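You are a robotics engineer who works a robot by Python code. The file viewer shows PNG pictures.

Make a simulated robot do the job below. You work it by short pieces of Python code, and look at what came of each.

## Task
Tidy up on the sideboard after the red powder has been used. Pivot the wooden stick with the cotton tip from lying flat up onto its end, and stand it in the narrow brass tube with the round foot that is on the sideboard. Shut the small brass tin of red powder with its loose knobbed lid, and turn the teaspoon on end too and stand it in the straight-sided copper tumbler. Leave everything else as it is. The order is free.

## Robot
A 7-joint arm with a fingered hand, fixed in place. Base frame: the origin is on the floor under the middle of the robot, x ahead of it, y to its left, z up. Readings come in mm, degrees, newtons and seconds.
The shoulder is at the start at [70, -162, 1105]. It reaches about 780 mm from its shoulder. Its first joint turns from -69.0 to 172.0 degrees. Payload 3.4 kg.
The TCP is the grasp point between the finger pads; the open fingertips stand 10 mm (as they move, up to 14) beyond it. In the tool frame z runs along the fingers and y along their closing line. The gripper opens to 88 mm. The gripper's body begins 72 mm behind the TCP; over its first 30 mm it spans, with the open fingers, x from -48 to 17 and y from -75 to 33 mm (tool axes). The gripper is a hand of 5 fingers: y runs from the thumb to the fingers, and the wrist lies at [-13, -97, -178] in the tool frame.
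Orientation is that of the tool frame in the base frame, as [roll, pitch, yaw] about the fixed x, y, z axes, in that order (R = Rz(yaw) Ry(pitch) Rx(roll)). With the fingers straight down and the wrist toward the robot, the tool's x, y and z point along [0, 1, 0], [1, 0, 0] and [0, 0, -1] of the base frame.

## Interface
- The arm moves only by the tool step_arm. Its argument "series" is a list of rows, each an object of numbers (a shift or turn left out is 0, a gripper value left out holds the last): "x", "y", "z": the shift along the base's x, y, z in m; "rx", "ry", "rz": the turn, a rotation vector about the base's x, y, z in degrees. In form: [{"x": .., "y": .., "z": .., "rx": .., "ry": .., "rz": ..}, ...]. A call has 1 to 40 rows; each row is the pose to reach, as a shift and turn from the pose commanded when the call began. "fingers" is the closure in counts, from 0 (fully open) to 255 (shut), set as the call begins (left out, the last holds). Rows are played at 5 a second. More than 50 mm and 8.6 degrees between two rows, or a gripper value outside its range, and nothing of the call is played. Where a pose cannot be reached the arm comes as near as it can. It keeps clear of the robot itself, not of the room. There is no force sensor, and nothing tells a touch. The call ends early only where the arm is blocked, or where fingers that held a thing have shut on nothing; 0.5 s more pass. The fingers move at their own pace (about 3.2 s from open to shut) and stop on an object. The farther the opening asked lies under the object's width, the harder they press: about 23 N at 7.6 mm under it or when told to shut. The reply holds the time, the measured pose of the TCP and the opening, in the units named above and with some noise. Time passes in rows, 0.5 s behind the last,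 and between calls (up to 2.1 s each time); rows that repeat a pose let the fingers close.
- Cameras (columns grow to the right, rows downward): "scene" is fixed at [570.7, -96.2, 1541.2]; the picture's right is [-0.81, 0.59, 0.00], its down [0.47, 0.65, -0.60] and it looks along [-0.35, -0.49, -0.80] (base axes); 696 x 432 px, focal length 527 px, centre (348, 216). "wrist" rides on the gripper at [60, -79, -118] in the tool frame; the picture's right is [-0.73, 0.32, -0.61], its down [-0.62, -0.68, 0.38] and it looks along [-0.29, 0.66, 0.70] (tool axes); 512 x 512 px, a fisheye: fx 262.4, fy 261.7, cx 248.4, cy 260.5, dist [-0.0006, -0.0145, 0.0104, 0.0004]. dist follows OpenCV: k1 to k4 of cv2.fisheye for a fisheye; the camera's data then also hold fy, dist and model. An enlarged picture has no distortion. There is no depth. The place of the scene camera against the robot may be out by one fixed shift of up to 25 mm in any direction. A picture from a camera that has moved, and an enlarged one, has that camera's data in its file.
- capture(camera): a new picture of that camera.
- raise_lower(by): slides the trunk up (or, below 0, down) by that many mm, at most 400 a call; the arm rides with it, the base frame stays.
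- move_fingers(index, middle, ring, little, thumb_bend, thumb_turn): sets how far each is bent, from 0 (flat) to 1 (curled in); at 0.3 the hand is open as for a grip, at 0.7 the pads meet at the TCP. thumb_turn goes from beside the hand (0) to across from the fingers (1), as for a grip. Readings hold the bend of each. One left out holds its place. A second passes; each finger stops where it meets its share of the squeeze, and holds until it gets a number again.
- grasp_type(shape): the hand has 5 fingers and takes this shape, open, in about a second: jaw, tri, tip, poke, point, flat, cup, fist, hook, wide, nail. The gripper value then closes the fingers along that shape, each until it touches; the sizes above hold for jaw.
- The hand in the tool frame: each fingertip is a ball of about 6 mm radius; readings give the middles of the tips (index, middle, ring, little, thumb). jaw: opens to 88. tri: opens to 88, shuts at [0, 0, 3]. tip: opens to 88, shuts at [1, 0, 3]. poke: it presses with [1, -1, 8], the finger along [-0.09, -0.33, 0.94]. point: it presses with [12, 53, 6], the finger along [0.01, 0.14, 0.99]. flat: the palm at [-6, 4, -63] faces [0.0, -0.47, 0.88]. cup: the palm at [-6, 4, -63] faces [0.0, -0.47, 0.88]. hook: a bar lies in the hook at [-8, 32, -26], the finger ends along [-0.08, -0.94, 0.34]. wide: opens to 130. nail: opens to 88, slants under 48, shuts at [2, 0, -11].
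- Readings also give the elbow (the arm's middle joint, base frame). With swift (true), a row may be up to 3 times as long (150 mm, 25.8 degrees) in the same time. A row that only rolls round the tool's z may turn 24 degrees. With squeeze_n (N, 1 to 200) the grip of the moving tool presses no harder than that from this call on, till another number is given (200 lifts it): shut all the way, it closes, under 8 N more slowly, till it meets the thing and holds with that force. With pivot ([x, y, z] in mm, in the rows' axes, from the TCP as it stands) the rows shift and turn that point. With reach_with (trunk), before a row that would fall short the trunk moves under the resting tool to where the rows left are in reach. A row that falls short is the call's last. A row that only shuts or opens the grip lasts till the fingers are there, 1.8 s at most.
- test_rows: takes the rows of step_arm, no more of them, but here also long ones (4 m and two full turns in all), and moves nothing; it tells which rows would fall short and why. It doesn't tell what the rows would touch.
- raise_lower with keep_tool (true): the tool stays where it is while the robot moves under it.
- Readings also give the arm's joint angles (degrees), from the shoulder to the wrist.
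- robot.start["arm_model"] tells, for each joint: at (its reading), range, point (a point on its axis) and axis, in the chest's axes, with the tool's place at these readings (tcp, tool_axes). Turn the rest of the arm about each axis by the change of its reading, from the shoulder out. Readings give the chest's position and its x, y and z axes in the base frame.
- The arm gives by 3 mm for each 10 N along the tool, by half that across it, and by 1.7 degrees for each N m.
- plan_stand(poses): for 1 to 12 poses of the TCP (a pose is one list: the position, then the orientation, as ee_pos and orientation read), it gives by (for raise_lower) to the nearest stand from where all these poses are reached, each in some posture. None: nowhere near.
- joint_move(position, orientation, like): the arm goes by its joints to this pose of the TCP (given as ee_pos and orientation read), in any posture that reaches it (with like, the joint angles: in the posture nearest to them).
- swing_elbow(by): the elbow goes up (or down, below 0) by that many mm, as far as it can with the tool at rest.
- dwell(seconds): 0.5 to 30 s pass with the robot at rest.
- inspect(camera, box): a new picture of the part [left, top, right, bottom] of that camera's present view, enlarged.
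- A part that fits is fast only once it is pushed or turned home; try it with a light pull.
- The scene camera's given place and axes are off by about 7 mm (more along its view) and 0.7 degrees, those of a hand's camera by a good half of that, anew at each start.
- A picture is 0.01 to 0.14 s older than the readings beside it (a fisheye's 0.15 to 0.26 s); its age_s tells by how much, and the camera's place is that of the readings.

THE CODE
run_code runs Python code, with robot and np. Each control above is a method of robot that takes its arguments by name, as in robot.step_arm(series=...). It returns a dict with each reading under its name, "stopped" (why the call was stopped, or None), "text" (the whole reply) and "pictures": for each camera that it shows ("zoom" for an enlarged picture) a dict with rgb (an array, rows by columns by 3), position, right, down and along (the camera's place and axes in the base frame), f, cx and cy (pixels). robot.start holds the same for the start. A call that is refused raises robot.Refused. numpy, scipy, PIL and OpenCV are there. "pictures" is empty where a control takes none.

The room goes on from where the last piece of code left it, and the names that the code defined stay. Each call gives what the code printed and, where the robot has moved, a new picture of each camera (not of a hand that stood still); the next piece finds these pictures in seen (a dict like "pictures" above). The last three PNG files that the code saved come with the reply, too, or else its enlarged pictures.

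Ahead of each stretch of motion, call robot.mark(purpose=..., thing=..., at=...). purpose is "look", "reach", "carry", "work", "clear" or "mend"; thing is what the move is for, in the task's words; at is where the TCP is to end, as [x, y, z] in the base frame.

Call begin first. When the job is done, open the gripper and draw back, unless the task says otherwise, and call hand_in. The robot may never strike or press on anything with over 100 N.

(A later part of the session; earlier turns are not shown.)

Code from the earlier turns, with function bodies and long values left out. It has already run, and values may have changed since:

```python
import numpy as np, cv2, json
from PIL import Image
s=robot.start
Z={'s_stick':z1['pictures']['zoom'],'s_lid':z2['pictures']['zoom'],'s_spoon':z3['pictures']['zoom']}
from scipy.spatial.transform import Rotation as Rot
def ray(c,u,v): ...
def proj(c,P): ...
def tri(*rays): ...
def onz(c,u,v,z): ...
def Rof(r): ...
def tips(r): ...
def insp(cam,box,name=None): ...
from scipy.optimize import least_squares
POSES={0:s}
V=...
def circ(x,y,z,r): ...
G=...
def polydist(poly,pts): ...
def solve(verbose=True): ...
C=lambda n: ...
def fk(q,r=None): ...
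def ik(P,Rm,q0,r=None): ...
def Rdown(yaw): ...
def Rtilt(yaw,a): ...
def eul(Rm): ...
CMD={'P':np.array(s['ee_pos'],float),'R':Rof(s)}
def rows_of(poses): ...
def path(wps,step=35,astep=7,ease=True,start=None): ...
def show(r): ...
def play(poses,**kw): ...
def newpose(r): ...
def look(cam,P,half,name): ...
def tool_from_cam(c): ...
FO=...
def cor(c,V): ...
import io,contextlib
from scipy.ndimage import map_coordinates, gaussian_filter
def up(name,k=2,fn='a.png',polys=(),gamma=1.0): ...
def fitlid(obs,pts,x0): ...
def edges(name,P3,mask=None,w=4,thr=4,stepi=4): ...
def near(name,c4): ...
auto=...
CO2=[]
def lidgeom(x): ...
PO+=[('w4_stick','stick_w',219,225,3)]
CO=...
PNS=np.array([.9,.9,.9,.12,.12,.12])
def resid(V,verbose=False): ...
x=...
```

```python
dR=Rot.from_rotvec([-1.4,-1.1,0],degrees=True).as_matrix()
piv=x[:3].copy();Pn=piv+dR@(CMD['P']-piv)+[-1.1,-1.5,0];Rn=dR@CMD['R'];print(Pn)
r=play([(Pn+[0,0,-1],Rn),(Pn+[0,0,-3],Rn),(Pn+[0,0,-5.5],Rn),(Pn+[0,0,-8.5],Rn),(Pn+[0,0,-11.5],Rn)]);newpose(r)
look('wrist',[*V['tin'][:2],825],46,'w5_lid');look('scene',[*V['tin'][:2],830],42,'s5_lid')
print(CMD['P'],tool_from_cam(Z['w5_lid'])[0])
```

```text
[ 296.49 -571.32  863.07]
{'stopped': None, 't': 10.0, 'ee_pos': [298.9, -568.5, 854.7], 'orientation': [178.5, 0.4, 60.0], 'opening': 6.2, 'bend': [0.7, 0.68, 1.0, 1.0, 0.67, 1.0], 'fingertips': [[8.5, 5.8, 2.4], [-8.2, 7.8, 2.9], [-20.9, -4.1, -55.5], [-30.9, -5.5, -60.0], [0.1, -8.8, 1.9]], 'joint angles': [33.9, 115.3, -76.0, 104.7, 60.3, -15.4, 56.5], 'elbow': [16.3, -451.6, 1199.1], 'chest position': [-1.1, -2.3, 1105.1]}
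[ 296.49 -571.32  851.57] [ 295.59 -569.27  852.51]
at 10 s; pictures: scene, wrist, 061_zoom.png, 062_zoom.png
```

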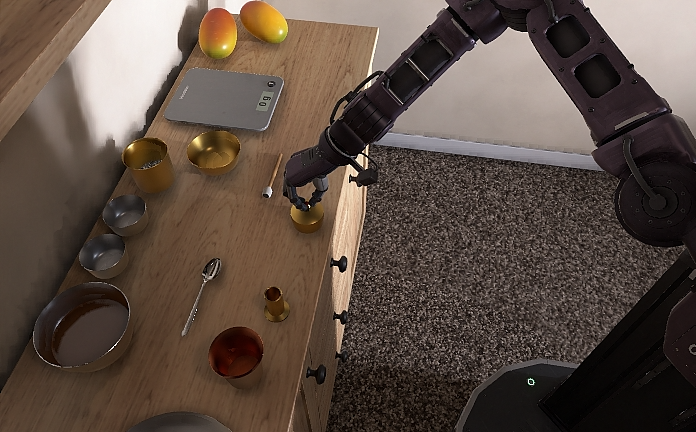

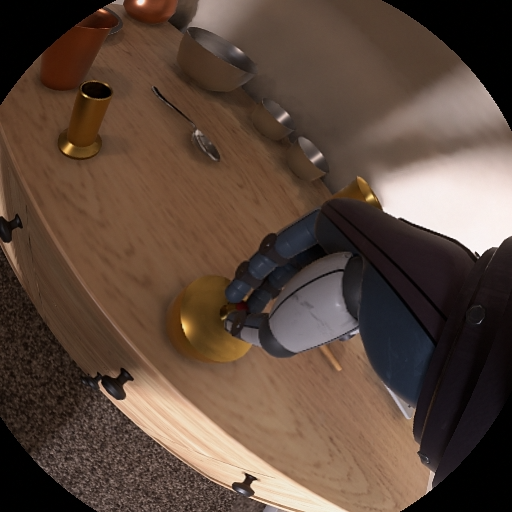

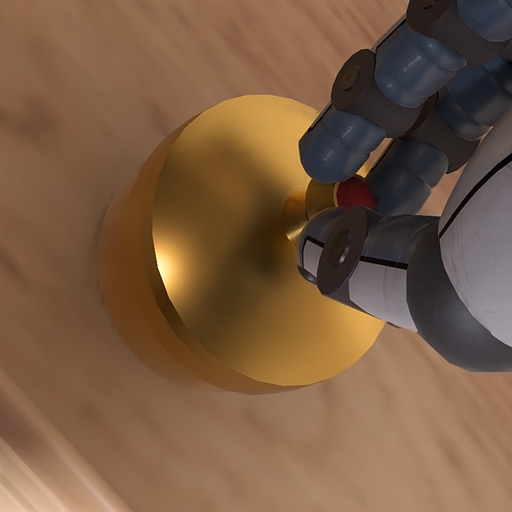

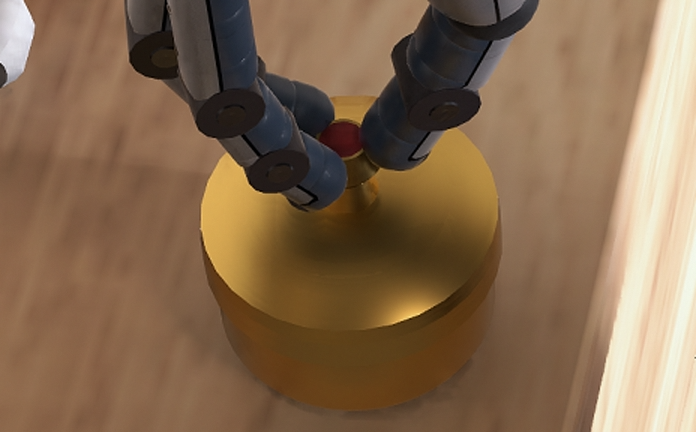

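```python
V['pn5']=V['pn4'].copy()
x5=fitlid([('w5_lid','top',[(152,225),(258,94),(285,386)]),('s5_lid','top',[(201,220),(499,200),(342,330),(352,96)])],[('s5_lid',(341,137))],x+[-1,-1.5,-11,-1,-1])
for it in range(2):
    g=lidgeom(x5)
    ew=edges('w5_lid',g['top'],lambda u,v:u<310 or v>335,w=5);es=edges('s5_lid',g['top'],lambda u,v:v>165 or u>465)
    x5=fitlid([('w5_lid','top',ew),('s5_lid','top',es)],[('s5_lid',(341,137))],x5)
print('offset',x5[:2]-V['tin'][:2],x5[2]-V['tin'][2])
g=lidgeom(x5);pl=[(g['top'],(0,255,0)),(g['bot'],(0,255,255)),(circ(*G['tin_bot'](V)),(255,0,255))]
up('w5_lid',2,'a.png',pl,.6);up('s5_lid',2,'b.png',pl,.6)
```

```text
lid [ 296.56 -567.72  821.25    1.08    0.51] res [ 6.29 -0.65 -0.48  0.35  0.02 -0.18 -0.04  0.21  1.08]
lid [ 296.81 -567.96  820.94    0.93   -0.22] res [-2.32 -1.4  -0.97 -0.02  1.41  2.07  2.93  3.98  2.87  1.95  1.09 -0.72
 -2.01 -3.05 -3.19 -0.7  -0.29  0.1  -0.31 -0.5   0.02 -0.51 -0.04  0.42
 -0.12 -0.13  0.14 -0.31 -0.34 -0.84 -0.81 -0.28 -0.52 -0.32  0.33  0.4
  0.66  0.58  0.57 -0.12 -0.49 -0.32 -0.39  0.61  1.16]
lid [ 296.84 -567.88  820.91    1.06   -0.31] res [-2.34 -1.64 -1.18 -0.21  1.27  1.76  2.76  3.77  3.56  2.57  1.6   0.89
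 -0.8  -1.98 -2.9  -3.81 -3.28 -0.79 -0.3  -0.05 -0.55 -0.3   0.2  -0.31
 -0.07  0.41 -0.1  -0.38 -0.15 -0.67 -0.68 -1.16 -0.87 -0.06 -0.49 -0.16
  0.42  0.75  0.81  0.74  0.68 -0.13 -0.44 -0.23 -0.52  0.72  1.21]
offset [-0.13  0.99] -3.6367908048545132
at 10 s; pictures: a.png, b.png
```

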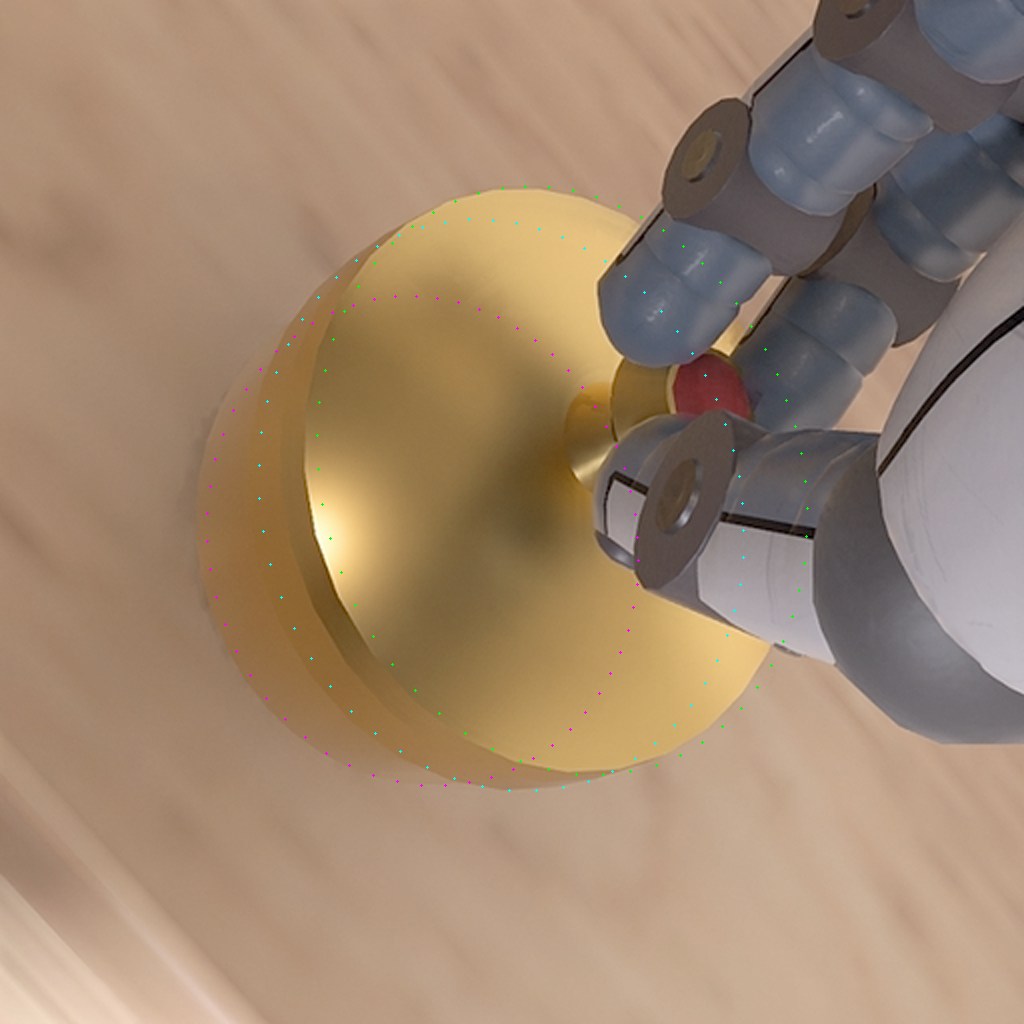

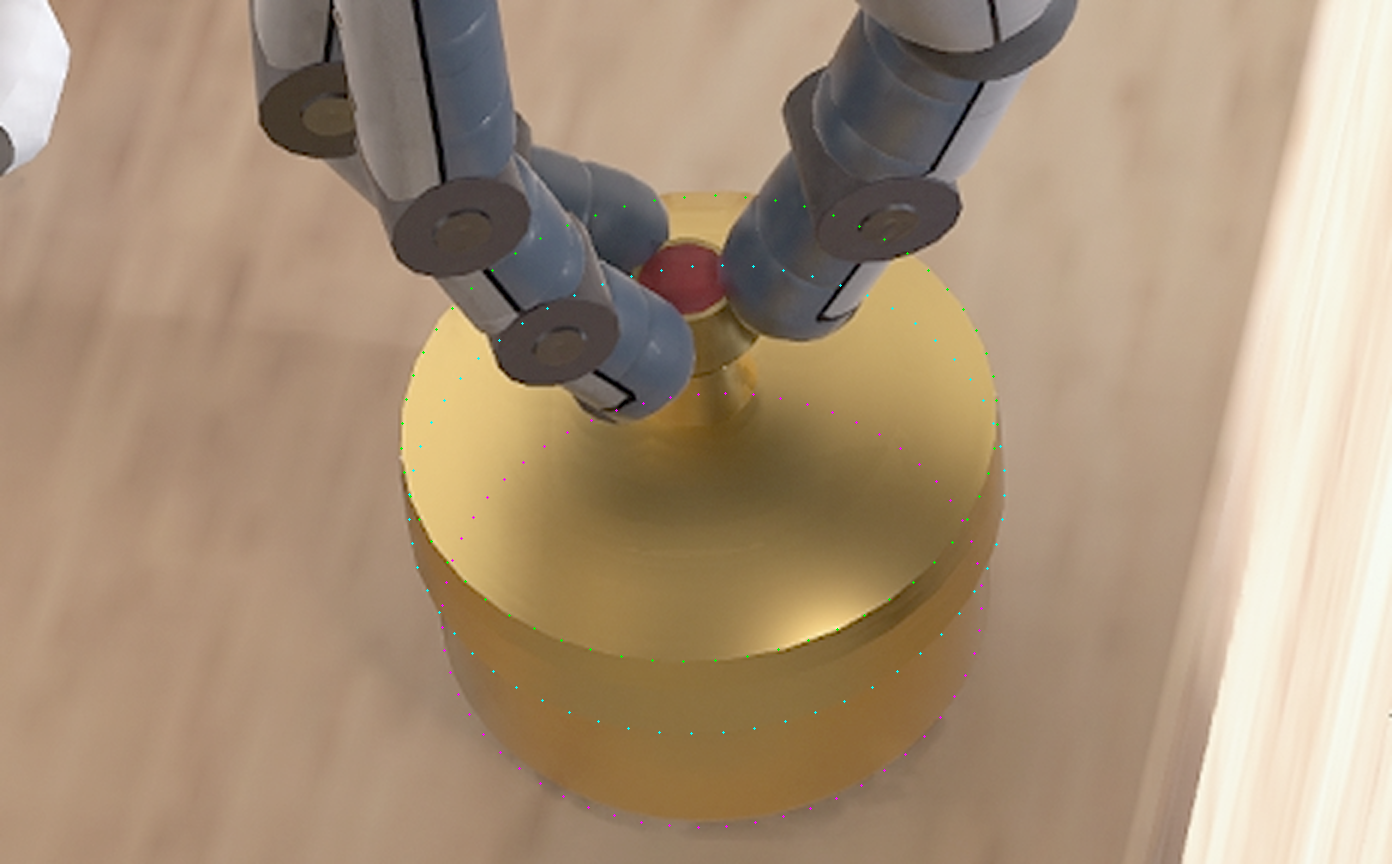

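```python
P0=CMD['P'].copy()
robot.mark(purpose='work',thing='loose knobbed lid',at=[float(P0[0]),float(P0[1]),float(P0[2]-6)])
r=play([(P0+[0,-.3,-2],Rn),(P0+[0,-.4,-4],Rn),(P0+[0,-.4,-6],Rn)]);newpose(r)
look('wrist',[*V['tin'][:2],825],46,'w6_lid');look('scene',[*V['tin'][:2],830],42,'s6_lid')
print(CMD['P'],tool_from_cam(Z['w6_lid'])[0])
```

```text
{'stopped': None, 't': 10.9, 'ee_pos': [297.9, -568.7, 852.6], 'orientation': [178.2, 0.5, 60.2], 'opening': 5.2, 'bend': [0.7, 0.69, 1.0, 1.0, 0.68, 1.0], 'fingertips': [[7.4, 6.1, 2.4], [-8.2, 7.8, 2.9], [-20.9, -4.1, -55.5], [-30.9, -5.5, -60.0], [-0.4, -7.2, 2.0]], 'joint angles': [34.4, 115.0, -76.5, 104.4, 59.6, -15.3, 56.9], 'elbow': [15.9, -454.2, 1197.4], 'chest position': [-0.2, -0.4, 1105.4]}
[ 296.49 -571.72  845.57] [ 296.58 -568.66  853.46]
at 11 s; pictures: scene, wrist, 066_zoom.png, 067_zoom.png
```

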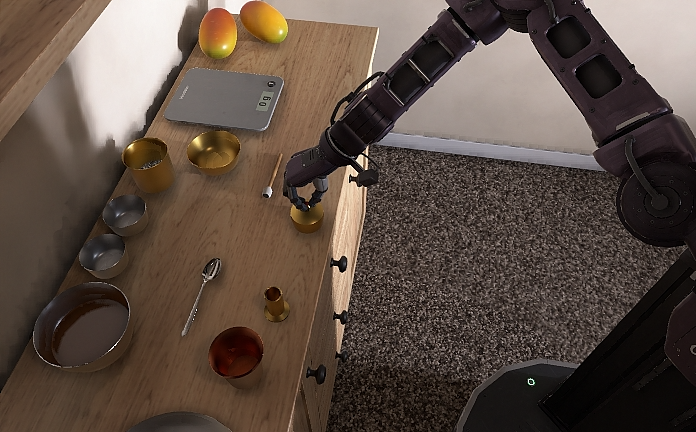

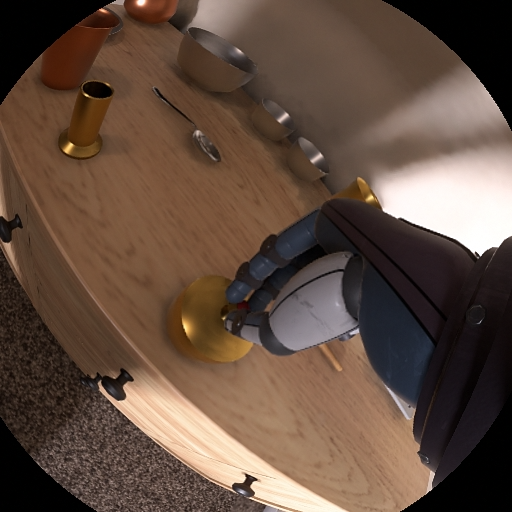

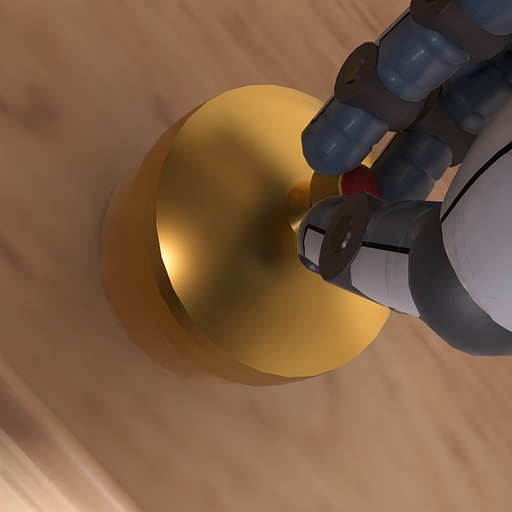

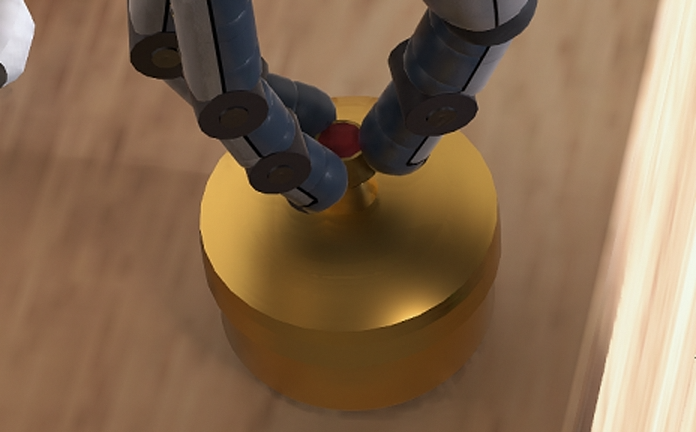

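```python
P0=CMD['P'].copy()
sp=V['sp_end']-V['sp_tip'];sp[2]=0;spL=np.linalg.norm(sp);su=sp/spL;syaw=np.degrees(np.arctan2(su[1],su[0]));print(spL,syaw)
Pc=np.array([335,-562,900.])
robot.mark(purpose='clear',thing='loose knobbed lid',at=Pc.tolist())
ps=[(P0+[0,1,6],Rn),(P0+[0,1.5,8],Rn),(P0+[0,1.5,11],Rn)]
ps+=path([(P0+[3,2,36],Rdown(59)),(Pc,Rdown(55))],step=20,start=ps[-1])
r=play(ps,fingers=150);newpose(r)
look('wrist',[*V['tin'][:2],825],46,'w7_lid');look('scene',[*V['tin'][:2],830],42,'s7_lid');look('wrist',[520,-540,808],55,'w7_spoon')
print(CMD['P'],tool_from_cam(Z['w7_lid'])[0])
```

```text
138.07632493730387 40.32136189473083
{'stopped': None, 't': 13.0, 'ee_pos': [337.2, -561.2, 901.0], 'orientation': [-179.9, -0.2, 55.1], 'opening': 37.2, 'bend': [0.53, 0.54, 0.95, 0.96, 0.52, 1.0], 'fingertips': [[7.7, 24.4, 4.0], [-6.6, 24.3, 3.3], [-21.0, -6.4, -47.6], [-31.5, -6.9, -51.5], [-0.1, -25.1, 2.3]], 'joint angles': [22.0, 117.3, -56.8, 104.5, 74.6, -24.8, 53.5], 'elbow': [34.8, -448.4, 1222.1], 'chest position': [-1.0, -3.2, 1104.7]}
[ 335. -562.  900.] [ 335.27 -560.32  901.18]
at 13 s; pictures: scene, wrist, 071_zoom.png, 072_zoom.png, 074_zoom.png
```

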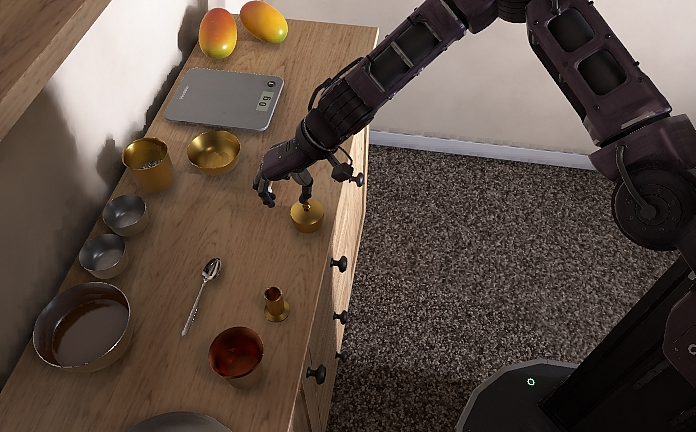

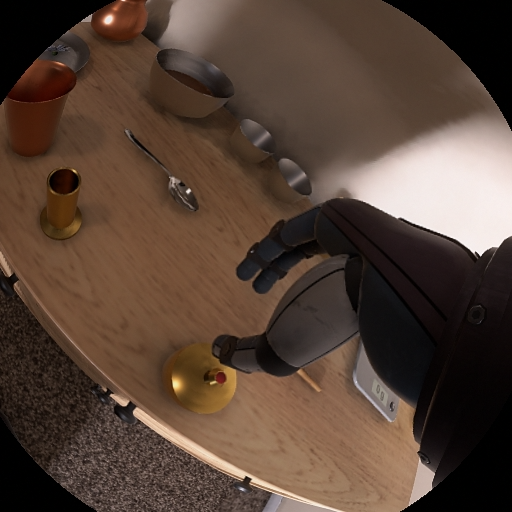

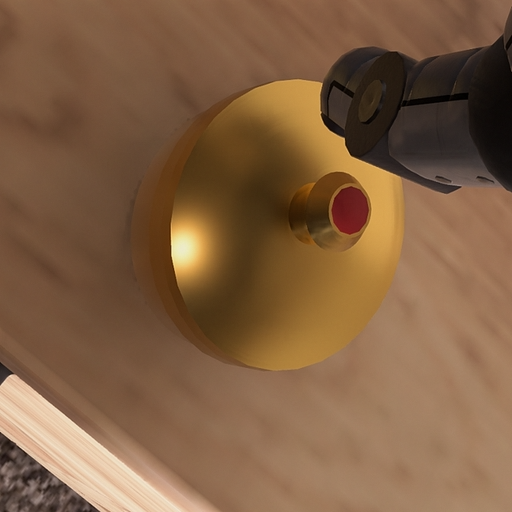

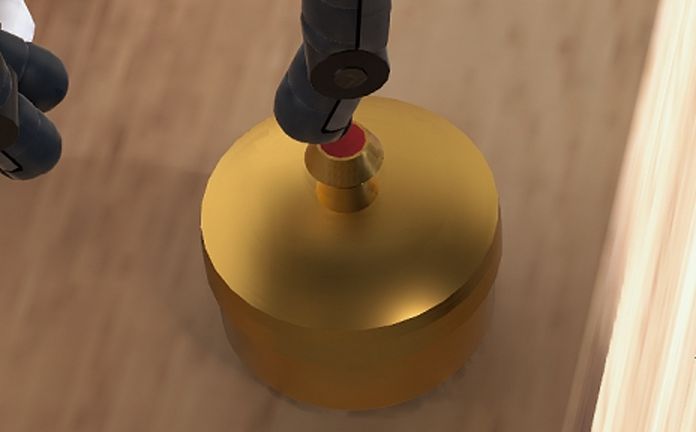

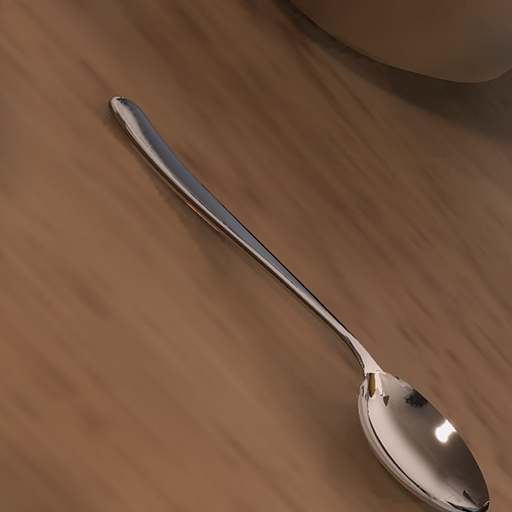

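```python
V['pn7']=np.zeros(6)
x7=fitlid([('w7_lid','top',[(171,235),(300,79),(285,371),(403,220)]),('s7_lid','top',[(201,220),(499,200),(342,330),(375,97)])],[('s7_lid',(342,138)),('w7_lid',(349.5,210))],x5)
for it in range(2):
    g=lidgeom(x7)
    ew=edges('w7_lid',g['top'],lambda u,v:u<315 or v>195,w=5);es=edges('s7_lid',g['top'],lambda u,v:v>150 or u>370 or u<268)
    with contextlib.redirect_stdout(io.StringIO()): x7=fitlid([('w7_lid','top',ew),('s7_lid','top',es)],[('s7_lid',(342,138)),('w7_lid',(349.5,210))],x7)
print(x7,'offset',x7[:2]-V['tin'][:2],x7[2]-V['tin'][2])
sn=np.array([su[1],-su[0],0])
def onplane(c,u,v,P,n):
    o,d=ray(c,u,v);return o+d*((P-o)@n)/(d@n)
for n,pts in [('w1_spoon',[(129,83),(150,117),(180,153),(215,190),(255,232),(300,278),(322,303),(337,328)]),('w7_spoon',[(120,105),(145,141),(180,180),(220,216),(270,261),(340,330),(370,368)])]:
    for u,v in pts:
        P=onplane(C(n),u,v,V['sp_end'],sn);print(n,'from end',round((V['sp_end']-P)@su,1),'h',round(P[2]-V['zt'][0],1))
for (a,b) in [((241,412),(268,418)),((262,368),(289,373)),((286,312),(310,318)),((311,256),(329,262)),((335,200),(347,204))]:
    A=onz(C('s1_spoon'),*a,805);B=onz(C('s1_spoon'),*b,805);print('from end',(V['sp_end']-A)@su,'side',(A-V['sp_end'])@sn,(B-V['sp_end'])@sn)
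look('scene',V['sp_end']-30*su,42,'s7_handle');look('wrist',V['sp_end']-30*su,32,'w7_handle')
insp('scene',[240,110,370,220],'s7_hand')
```

```text
lid [ 296.23 -568.68  819.96    0.74   -0.01] res [-1.06  0.41  0.19 -0.12  0.21  0.55  0.01 -0.05  0.21  0.23  1.58 -0.05]
[ 296.3  -568.93  819.91    0.28   -0.02] offset [-0.68 -0.06] -4.637431779186613
w1_spoon from end 2.5 h 1.9
w1_spoon from end 13.2 h 0.9
w1_spoon from end 26.5 h 2.4
w1_spoon from end 41.2 h 5.2
w1_spoon from end 57.7 h 8.5
w1_spoon from end 75.9 h 12.4
w1_spoon from end 85.2 h 13.8
w1_spoon from end 93.2 h 12.9
w7_spoon from end 0.8 h 2.2
w7_spoon from end 10.6 h 0.9
w7_spoon from end 23.5 h 1.8
w7_spoon from end 37.6 h 5.0
w7_spoon from end 55.0 h 9.0
w7_spoon from end 80.0 h 13.1
w7_spoon from end 91.9 h 12.9
from end 2.982364223761105 side 3.2637316981591993 -5.348750900111602
from end 17.666673572095608 side 3.19330633581019 -5.375918627927611
from end 36.61652596885575 side 3.9094969754824507 -4.029289085487937
from end 56.17434040748969 side 4.345378721539124 -1.905472017743879
from end 76.21373226853862 side 5.098422724334708 0.868969491226745
at 13 s; pictures: 076_zoom.png, 078_zoom.png, 079_zoom.png
```

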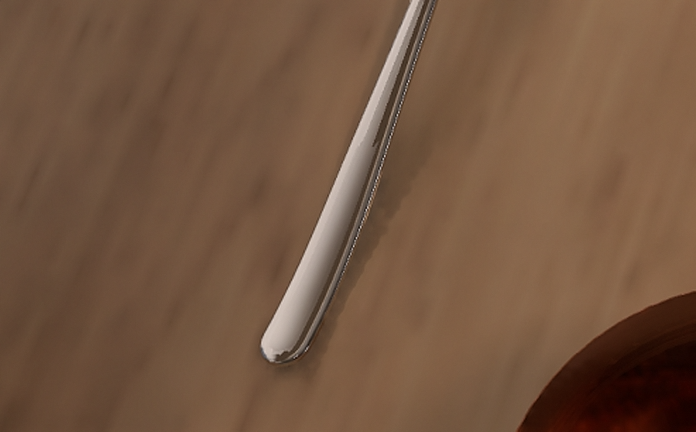

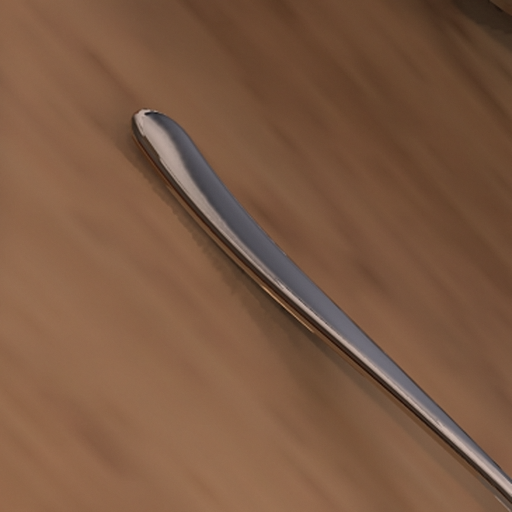

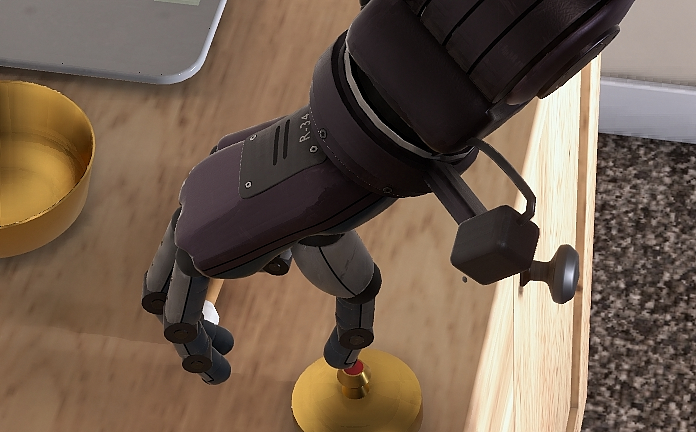

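```python
Rs=Rdown(syaw)
Gs=V['sp_end']-35*su-0.3*sn;print(Gs)
Ppre=np.array([Gs[0],Gs[1],825.])-2*Rs[:,0]
ps=path([(Ppre+[-45,-9,45],Rdown(43)),(Ppre,Rs)],step=35)
print(robot.test_rows(series=rows_of(ps))['text'])
robot.mark(purpose='reach',thing='teaspoon',at=[float(Ppre[0]),float(Ppre[1]),800.0])
show(robot.grasp_type(shape='nail'))
r=play(ps+[ps[-1]],fingers=195);newpose(r)
look('wrist',Gs+[0,0,15],40,'w8_sp');look('scene',Gs+[0,0,25],50,'s8_sp')
print(CMD['P'],tool_from_cam(Z['w8_sp'])[0])
```

```text
[ 541.7  -520.33  802.99]
every row is in reach
fingertips at the last pose, as now bent (base frame): [[562.0, -534.0, 822.0], [552.0, -543.0, 823.0], [521.0, -529.0, 873.0], [513.0, -535.0, 878.0], [525.0, -501.0, 824.0]]
{'stopped': None, 't': 13.9, 'ee_pos': [337.2, -561.2, 900.8], 'orientation': [-179.9, -0.3, 55.1], 'opening': 81.9, 'bend': [0.32, 0.91, 0.95, 0.96, 0.33, 0.98], 'fingertips': [[1.8, 49.3, 2.4], [-6.6, -2.8, -36.9], [-21.0, -6.4, -47.6], [-31.5, -6.9, -51.5], [-0.3, -50.2, 1.1]], 'joint angles': [22.1, 117.3, -56.9, 104.6, 74.6, -24.7, 53.5], 'elbow': [34.8, -448.4, 1222.1], 'chest position': [-0.9, -3.3, 1104.7]}
{'stopped': None, 't': 16.8, 'ee_pos': [540.9, -519.4, 826.7], 'orientation': [179.9, -0.2, 40.3], 'opening': 21.3, 'bend': [0.71, 0.93, 0.95, 0.96, 0.5, 1.0], 'fingertips': [[2.3, 17.5, -10.7], [-7.3, -3.3, -39.0], [-21.0, -6.1, -45.8], [-31.5, -6.9, -51.5], [2.5, -16.8, -11.5]], 'joint angles': [41.5, 56.8, -28.0, 69.5, 33.1, -71.9, 49.4], 'elbow': [208.2, -414.6, 987.1], 'chest position': [0.4, -4.2, 1105.1]}
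[ 540.17 -521.63  825.  ] [ 539.34 -519.62  827.81]
at 17 s; pictures: scene, wrist, 084_zoom.png, 085_zoom.png
```

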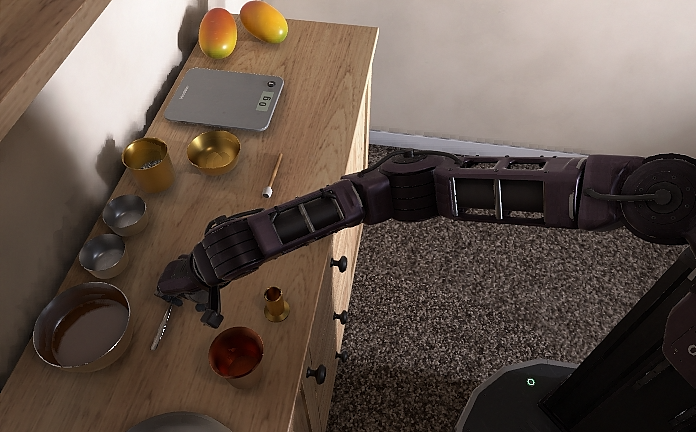

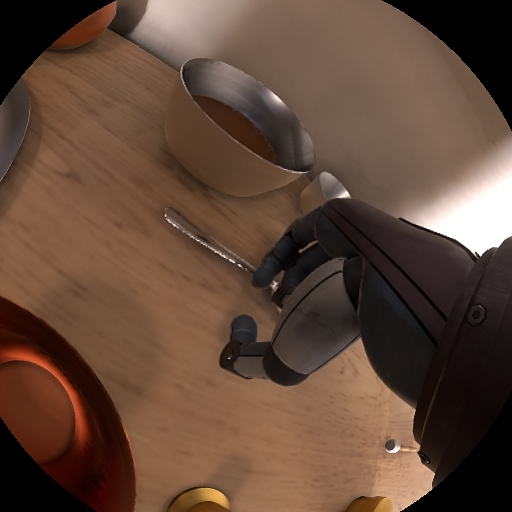

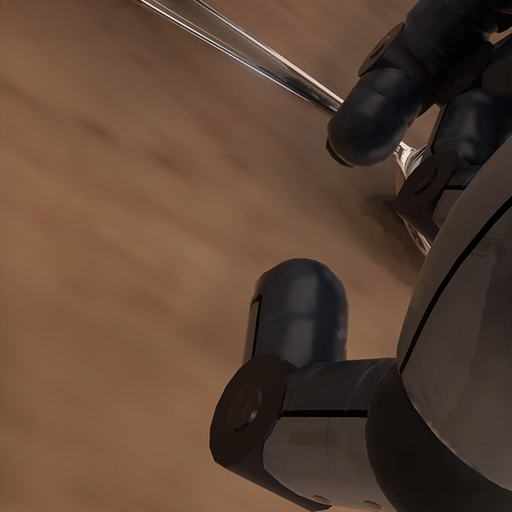

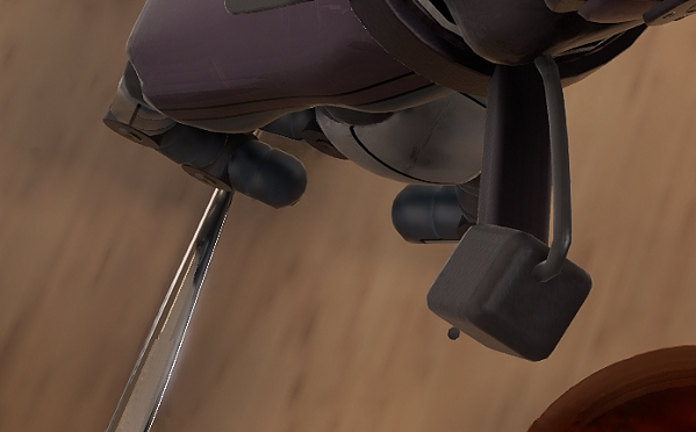

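```python
print(r['text'])
sc=robot.capture(camera='scene')['pictures']['scene']['rgb']
d=np.abs(sc.astype(int)-s['pictures']['scene']['rgb'].astype(int)).astype(np.uint8)
Image.fromarray(cv2.resize(np.clip(d[:,:400].astype(int)*3,0,255).astype(np.uint8),None,fx=2,fy=2)).save('a.png')
z=insp('scene',[120,255,240,365],'s8_b');z['pose']=8;Image.fromarray(z['rgb']).save('b.png')
z=insp('wrist',[150,185,310,345],'w8_b');z['pose']=8;up('w8_b',2,'c.png',gamma=.7)
```

```text
t: 16.8
ee_pos: [540.9, -519.4, 826.7]
orientation: [179.9, -0.2, 40.3]
opening: 21.3
shape: nail
bend: [0.71, 0.93, 0.95, 0.96, 0.5, 1.0]
fingertips: [[2.3, 17.5, -10.7], [-7.3, -3.3, -39.0], [-21.0, -6.1, -45.8], [-31.5, -6.9, -51.5], [2.5, -16.8, -11.5]]
joint angles: [41.5, 56.8, -28.0, 69.5, 33.1, -71.9, 49.4]
elbow: [208.2, -414.6, 987.1]
joints allow a turn about the tool's z of: [20.0, -70.0]
trunk travel left (down, up): [-591.0, 349.0]
chest position: [0.4, -4.2, 1105.1]
chest axes: [[1.0, 0.0, -0.0006], [0.0, 1.0, 0.0025], [0.0006, -0.0025, 1.0]]
at 17 s; pictures: a.png, b.png, c.png
```

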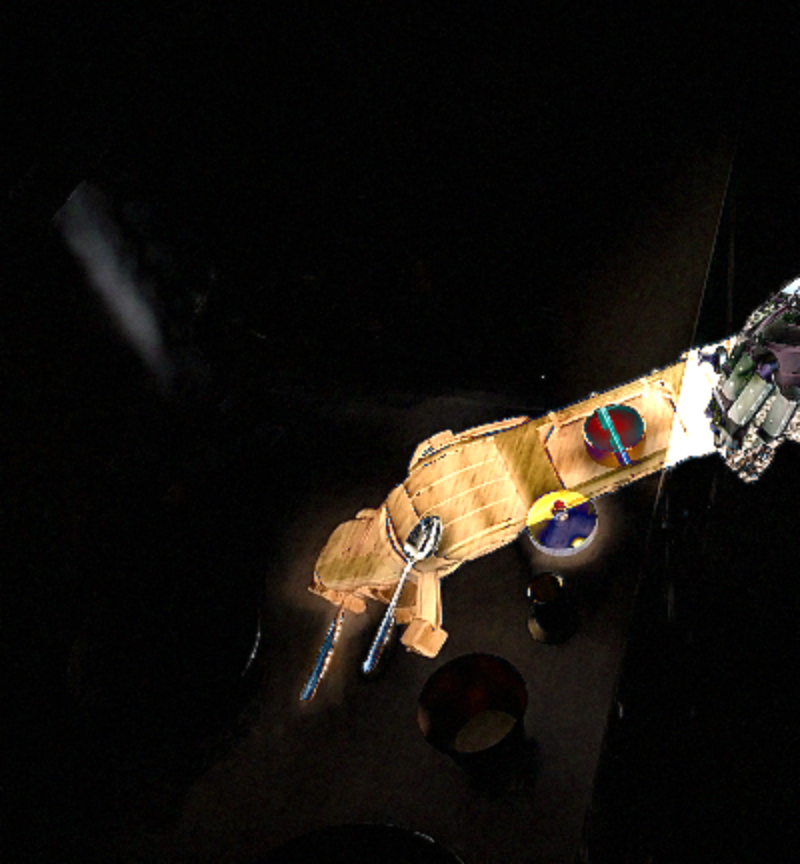

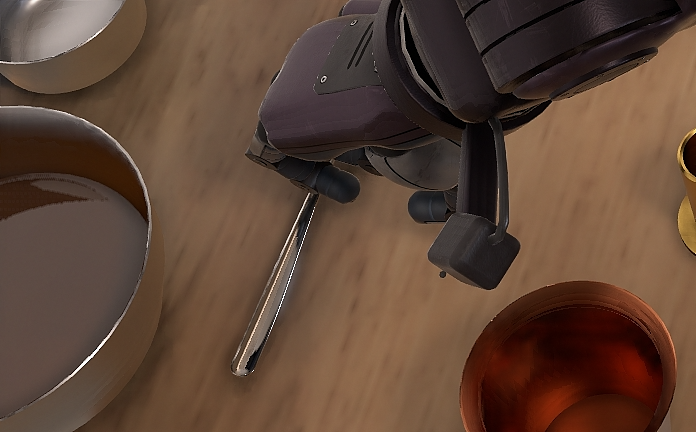

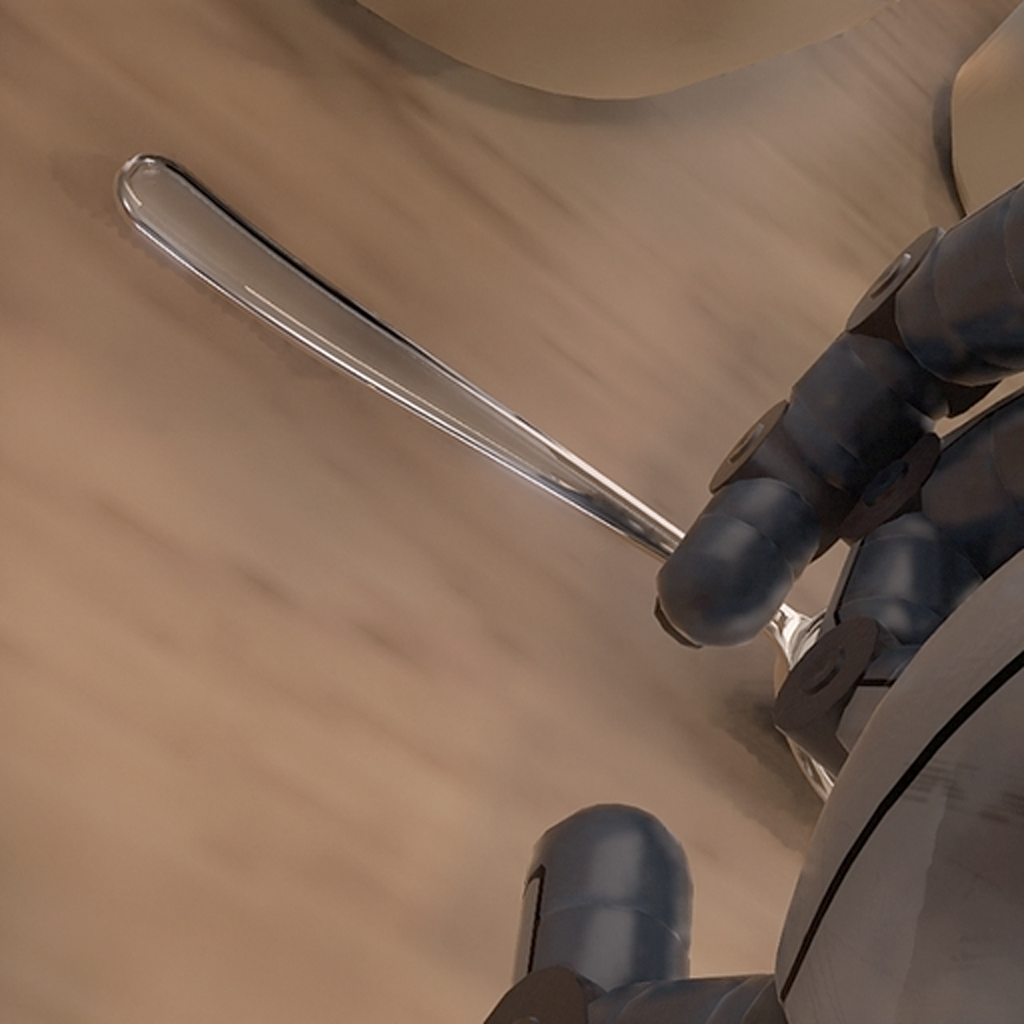

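```python
V['pn8']=np.zeros(6)
print('end',tri(ray(C('w8_b'),67,82),ray(C('s8_b'),240,375)))
for i,a,b in [(0,(358,136),(279,180)),(4,(302,302),(419,213))]:
    P,e=tri(ray(C('w8_sp'),*a),ray(C('s8_sp'),*b));print(i,P,e[0],'cmd',CMD['P']+CMD['R']@r['fingertips'][i],'read',tips(r)[i])
z0=V['zt'][0]
E=onz(C('s8_b'),240,375,z0+2.2);print(E,onz(C('w8_b'),67,82,z0+2.2))
hs=lambda d:np.interp(d,[0,12,25,40,56,78,85,93],[2.2,1.3,2.3,5.3,8.7,12.7,13.8,12.9])
for n,pts in [('s8_b',[(251,345),(270,300),(291,250),(312,196)]),('w8_b',[(100,114),(150,152),(200,188),(260,228),(335,272),(400,315)])]:
    for u,v in pts:
        h=5
        for _ in range(5):
            P=onz(C(n),u,v,z0+h);dd=np.linalg.norm((P-E)[:2]);h=hs(dd)
        print(n,P,round(dd,1),'dir',round(np.degrees(np.arctan2(*(E-P)[1::-1])),1),'side',round((P-E)@sn,1))
# big bowl rim
def fb(x): return np.r_[polydist(proj(C('s0'),circ(*x)),[(33,336),(131,312),(95,282),(68,367)]),polydist(proj(C('w8'),circ(*x)),[(180,70),(203,59),(313,162),(298,172)])]
o=least_squares(fb,[675,-568,853,65]);print('bowl',o.x,o.fun);BOWL=o.x
```

```text
end (array([ 614.87, -500.8 ,  809.32]), [np.float64(1.3067129119598753), np.float64(1.3067129119598342)])
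0 [ 550.59 -530.18  838.35] 0.5621463817857315 cmd [ 553.25 -533.48  835.7 ] read [ 553.93 -531.27  837.44]
4 [ 529.81 -501.61  845.18] 0.4106611761193007 cmd [ 531.21 -507.2   836.5 ] read [ 531.9  -504.98  838.18]
[ 615.32 -502.87  803.02] [ 619.12 -506.04  803.02]
s8_b [ 607.11 -512.27  802.16] 12.5 dir 48.9 side 1.9
s8_b [ 593.55 -524.17  804.21] 30.5 dir 44.4 side 2.2
s8_b [ 578.11 -536.65  808.3 ] 50.3 dir 42.2 side 1.7
s8_b [ 561.62 -551.05  812.45] 72.1 dir 41.9 side 2.0
w8_b [ 611.49 -511.89  802.28] 9.8 dir 67.0 side 4.4
w8_b [ 601.16 -520.84  802.96] 22.9 dir 51.8 side 4.5
w8_b [ 590.18 -529.03  805.37] 36.3 dir 46.1 side 3.7
w8_b [ 577.35 -539.05  808.76] 52.4 dir 43.6 side 3.0
w8_b [ 562.46 -553.12  812.6 ] 72.9 dir 43.5 side 4.1
w8_b [ 548.13 -567.8   813.72] 93.4 dir 44.0 side 6.0
bowl [ 674.65 -563.46  866.37   64.31] [ 0.6   1.74  0.7   0.04 -0.38 -0.31 -0.68 -0.67]
at 17 s; pictures: none, as the robot has not moved
```

```python
p8,R8=tool_from_cam(Z['w8'])
for n,lab,u,v,xx in [('s8_sp','PIP',127,127,14),('s8_sp','PIP back',103,119,14),('s8_sp','DIP',205,178,11),('w8_b','PIP',446,141,14),('w8_b','DIP',374,223,11),('s8_sp','knuckle',133,70,15),('s8_sp','knuckle2',150,104,18),('w8_sp','thumb IP',245,408,13),('w8_sp','thumb IP low',210,445,13)]:
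    P=onplane(C(n),u,v,p8+xx*R8[:,0],R8[:,0]);print(n,lab,R8.T@(P-p8))
im=cv2.resize(Z['w8']['rgb'],None,fx=3,fy=3,interpolation=cv2.INTER_CUBIC)
for h,rr in [(0,48),(15,56),(30,60),(45,62),(65.5,64.3)]:
    for u in proj(C('w8'),circ(BOWL[0],BOWL[1],z0+h,rr)): cv2.circle(im,(int(u[0]*3+1),int(u[1]*3+1)),1,(0,255,0),-1)
Image.fromarray(im[100:700,400:1100]).save('a.png')
im=cv2.resize(Z['w7']['rgb'],None,fx=4,fy=4,interpolation=cv2.INTER_CUBIC)
for h,rr in [(0,48),(15,56),(30,60),(45,62),(65.5,64.3)]:
    for u in proj(C('w7'),circ(BOWL[0],BOWL[1],z0+h,rr)): cv2.circle(im,(int(u[0]*4+1.5),int(u[1]*4+1.5)),1,(0,255,0),-1)
Image.fromarray(im[100:600,450:1100]).save('b.png')
```

```text
s8_sp PIP [ 14.    32.74 -49.15]
s8_sp PIP back [ 14.    37.76 -50.29]
s8_sp DIP [ 11.    23.53 -25.65]
w8_b PIP [ 14.    27.45 -42.21]
w8_b DIP [ 11.    20.94 -23.18]
s8_sp knuckle [ 15.    21.61 -79.44]
s8_sp knuckle2 [ 18.    18.66 -72.17]
w8_sp thumb IP [ 13.   -40.74 -29.32]
w8_sp thumb IP low [ 13.   -44.39 -25.08]
at 17 s; pictures: a.png, b.png
```

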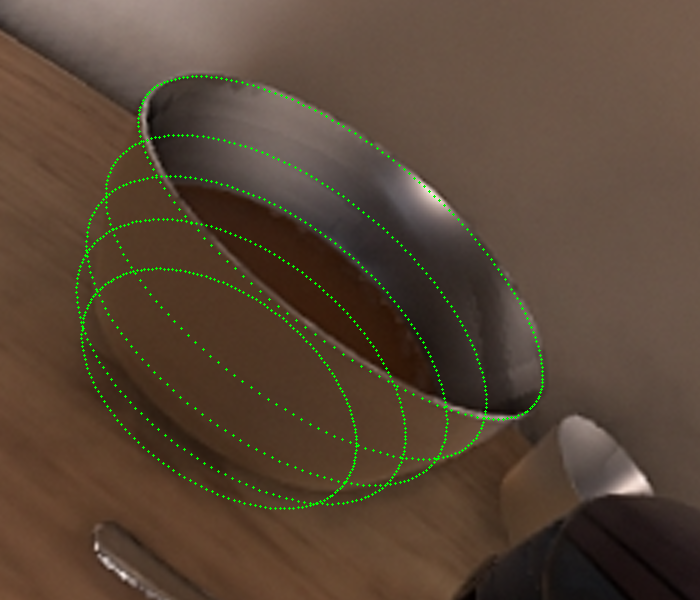

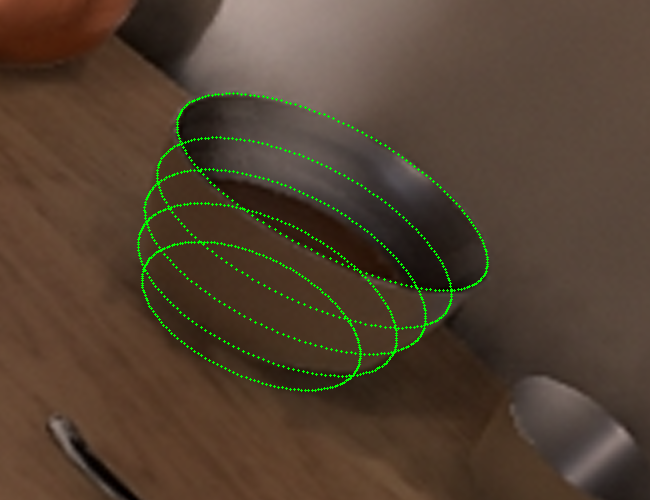

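```python
E=np.array([616.5,-504.,z0]);yaw2=42.;Rs=Rdown(yaw2);su2=Rs[:,0];sn2=Rs[:,1]
Pa=E-70*su2-4*sn2;Pa[2]=825
Pb=Pa.copy();Pb[2]=803
ps=path([(Pa,Rs),(Pb,Rs)],step=8)
t=robot.test_rows(series=rows_of(ps));print(len(ps),{k:v for k,v in t.items() if k!='pictures'})
def bowlclear(P,Rm):
    out=[]
    for q in [(14,38,-48),(17,28,-70),(11,31,-24),(0,40,-48),(60,-79,-105)]:
        W=P+Rm@q;out.append(np.linalg.norm(W[:2]-BOWL[:2])-BOWL[3])
    return np.array(out)
print(Pa,bowlclear(Pa,Rs))
q=np.array(r['joint angles']);print(fk(q,r)[0])
for P in (Pa,Pb): print(ik(P,Rs,q,r))
# how far a plain joint interpolation of the last move leaves the path
qa=np.array(POSES[7]['joint angles'])
for a in np.linspace(0,1,6): print(fk(qa+(q-qa)*a,r)[0])
```

```text
9 {'stopped': None, 'text': 'every row is in reach\nfingertips at the last pose, as now bent (base frame): [[576.0, -557.0, 815.0], [556.0, -548.0, 843.0], [543.0, -556.0, 850.0], [535.0, -562.0, 856.0], [553.0, -532.0, 816.0]]', 'every row is in reach': '', 'fingertips at the last pose, as now bent (base frame)': [[576.0, -557.0, 815.0], [556.0, -548.0, 843.0], [543.0, -556.0, 850.0], [535.0, -562.0, 856.0], [553.0, -532.0, 816.0]]}
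[ 561.8  -547.87  825.  ] [ 12.78  17.4   19.62  22.93 102.33]
[ 541.25 -519.43  828.29]
(array([ 49.66,  52.45, -29.4 ,  53.28,  33.6 , -65.16,  38.31]), np.float64(0.007741258434380823))
(array([ 48.41,  51.14, -29.73,  50.58,  33.13, -61.8 ,  38.48]), np.float64(0.009043275746153186))
[ 337.68 -560.03  902.33]
[ 388.54 -566.7   886.26]
[ 437.02 -568.76  874.51]
[ 479.52 -564.03  863.07]
[ 514.33 -549.04  848.18]
[ 541.25 -519.43  828.29]
at 17 s; pictures: scene, wrist
```

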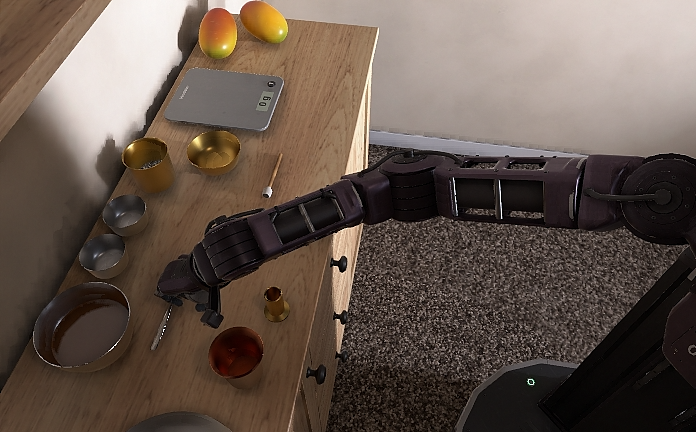

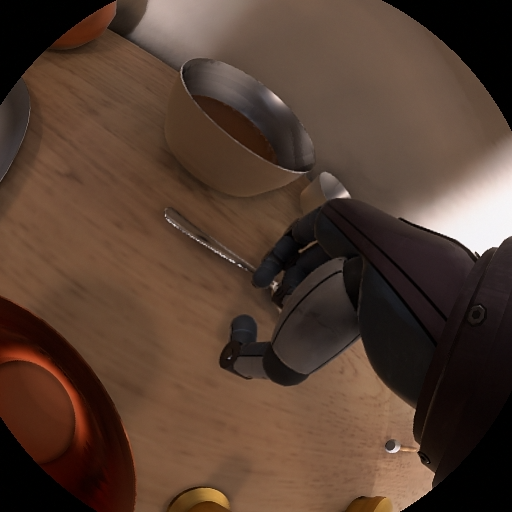

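```python
robot.mark(purpose='mend',thing='teaspoon',at=Pb.tolist())
ps=path([(Pa+[0,0,-2]-3*sn2,Rs),(Pa+[0,0,-10],Rs),(Pb,Rs)],step=6)
r=play(ps);newpose(r)
look('wrist',E-50*su2+[0,0,10],55,'w9_sp');look('scene',E-50*su2+[0,0,25],60,'s9_sp')
print(CMD['P'],tool_from_cam(Z['w9_sp'])[0])
```

```text
{'stopped': None, 't': 19.3, 'ee_pos': [564.4, -545.5, 804.5], 'orientation': [-179.7, -0.2, 41.8], 'opening': 21.3, 'bend': [0.71, 0.93, 0.95, 0.96, 0.5, 1.0], 'fingertips': [[2.3, 17.5, -10.7], [-7.3, -3.3, -39.0], [-21.0, -6.1, -45.8], [-31.5, -6.9, -51.5], [2.5, -16.8, -11.5]], 'joint angles': [48.8, 50.7, -29.3, 50.3, 32.7, -62.4, 38.3], 'elbow': [243.6, -390.9, 990.7], 'chest position': [0.6, -4.2, 1105.1]}
[ 561.8  -547.87  803.  ] [ 561.75 -546.07  802.39]
at 19 s; pictures: scene, wrist, 094_zoom.png, 095_zoom.png
```

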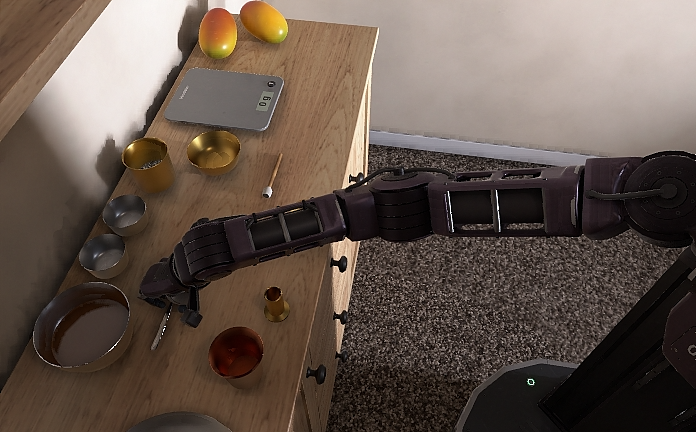

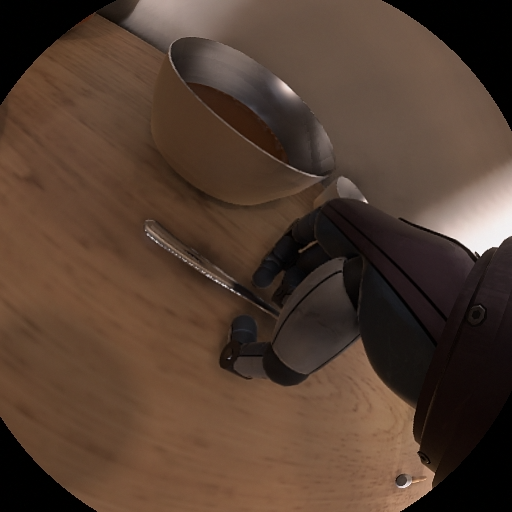

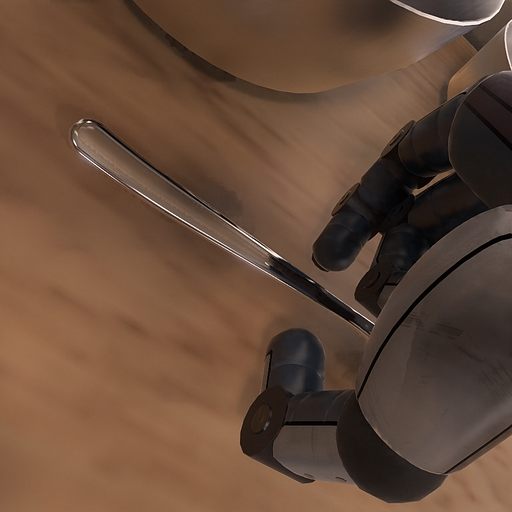

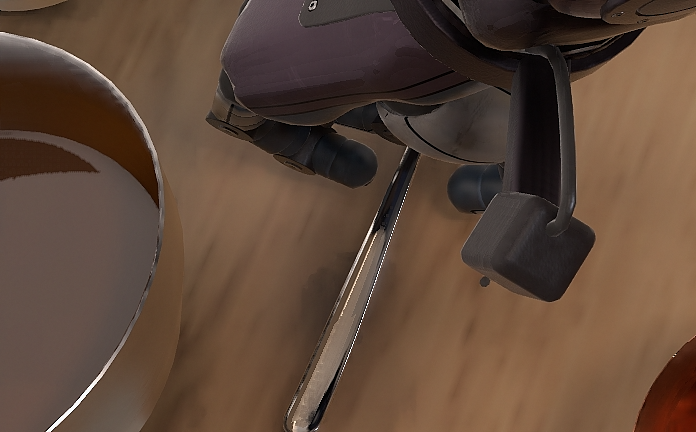

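```python
P0=CMD['P'].copy()
P2=P0-34*sn2+9*su2+[0,0,-3]
robot.mark(purpose='mend',thing='teaspoon',at=P2.tolist())
ps=path([(P0-8*sn2+5*su2+[0,0,-3],Rs),(P2,Rs)],step=6)
r=play(ps);newpose(r)
look('wrist',CMD['P']+20*su2+[0,0,10],55,'w10_sp');look('scene',CMD['P']+20*su2+[0,0,15],65,'s10_sp')
print(CMD['P'],tool_from_cam(Z['w10_sp'])[0])
```

```text
{'stopped': None, 't': 21.2, 'ee_pos': [546.3, -514.9, 800.5], 'orientation': [-179.8, -0.2, 41.8], 'opening': 21.3, 'bend': [0.71, 0.93, 0.95, 0.96, 0.5, 1.0], 'fingertips': [[2.3, 17.5, -10.7], [-7.3, -3.3, -39.0], [-21.0, -6.1, -45.8], [-31.5, -6.9, -51.5], [2.5, -16.8, -11.5]], 'joint angles': [40.4, 54.1, -28.0, 65.7, 32.0, -67.8, 47.7], 'elbow': [216.1, -405.5, 976.0], 'chest position': [0.4, -4.1, 1105.1]}
[ 545.74 -516.58  800.  ] [ 545.47 -514.28  799.55]
at 21 s; pictures: scene, wrist, 099_zoom.png, 100_zoom.png
```

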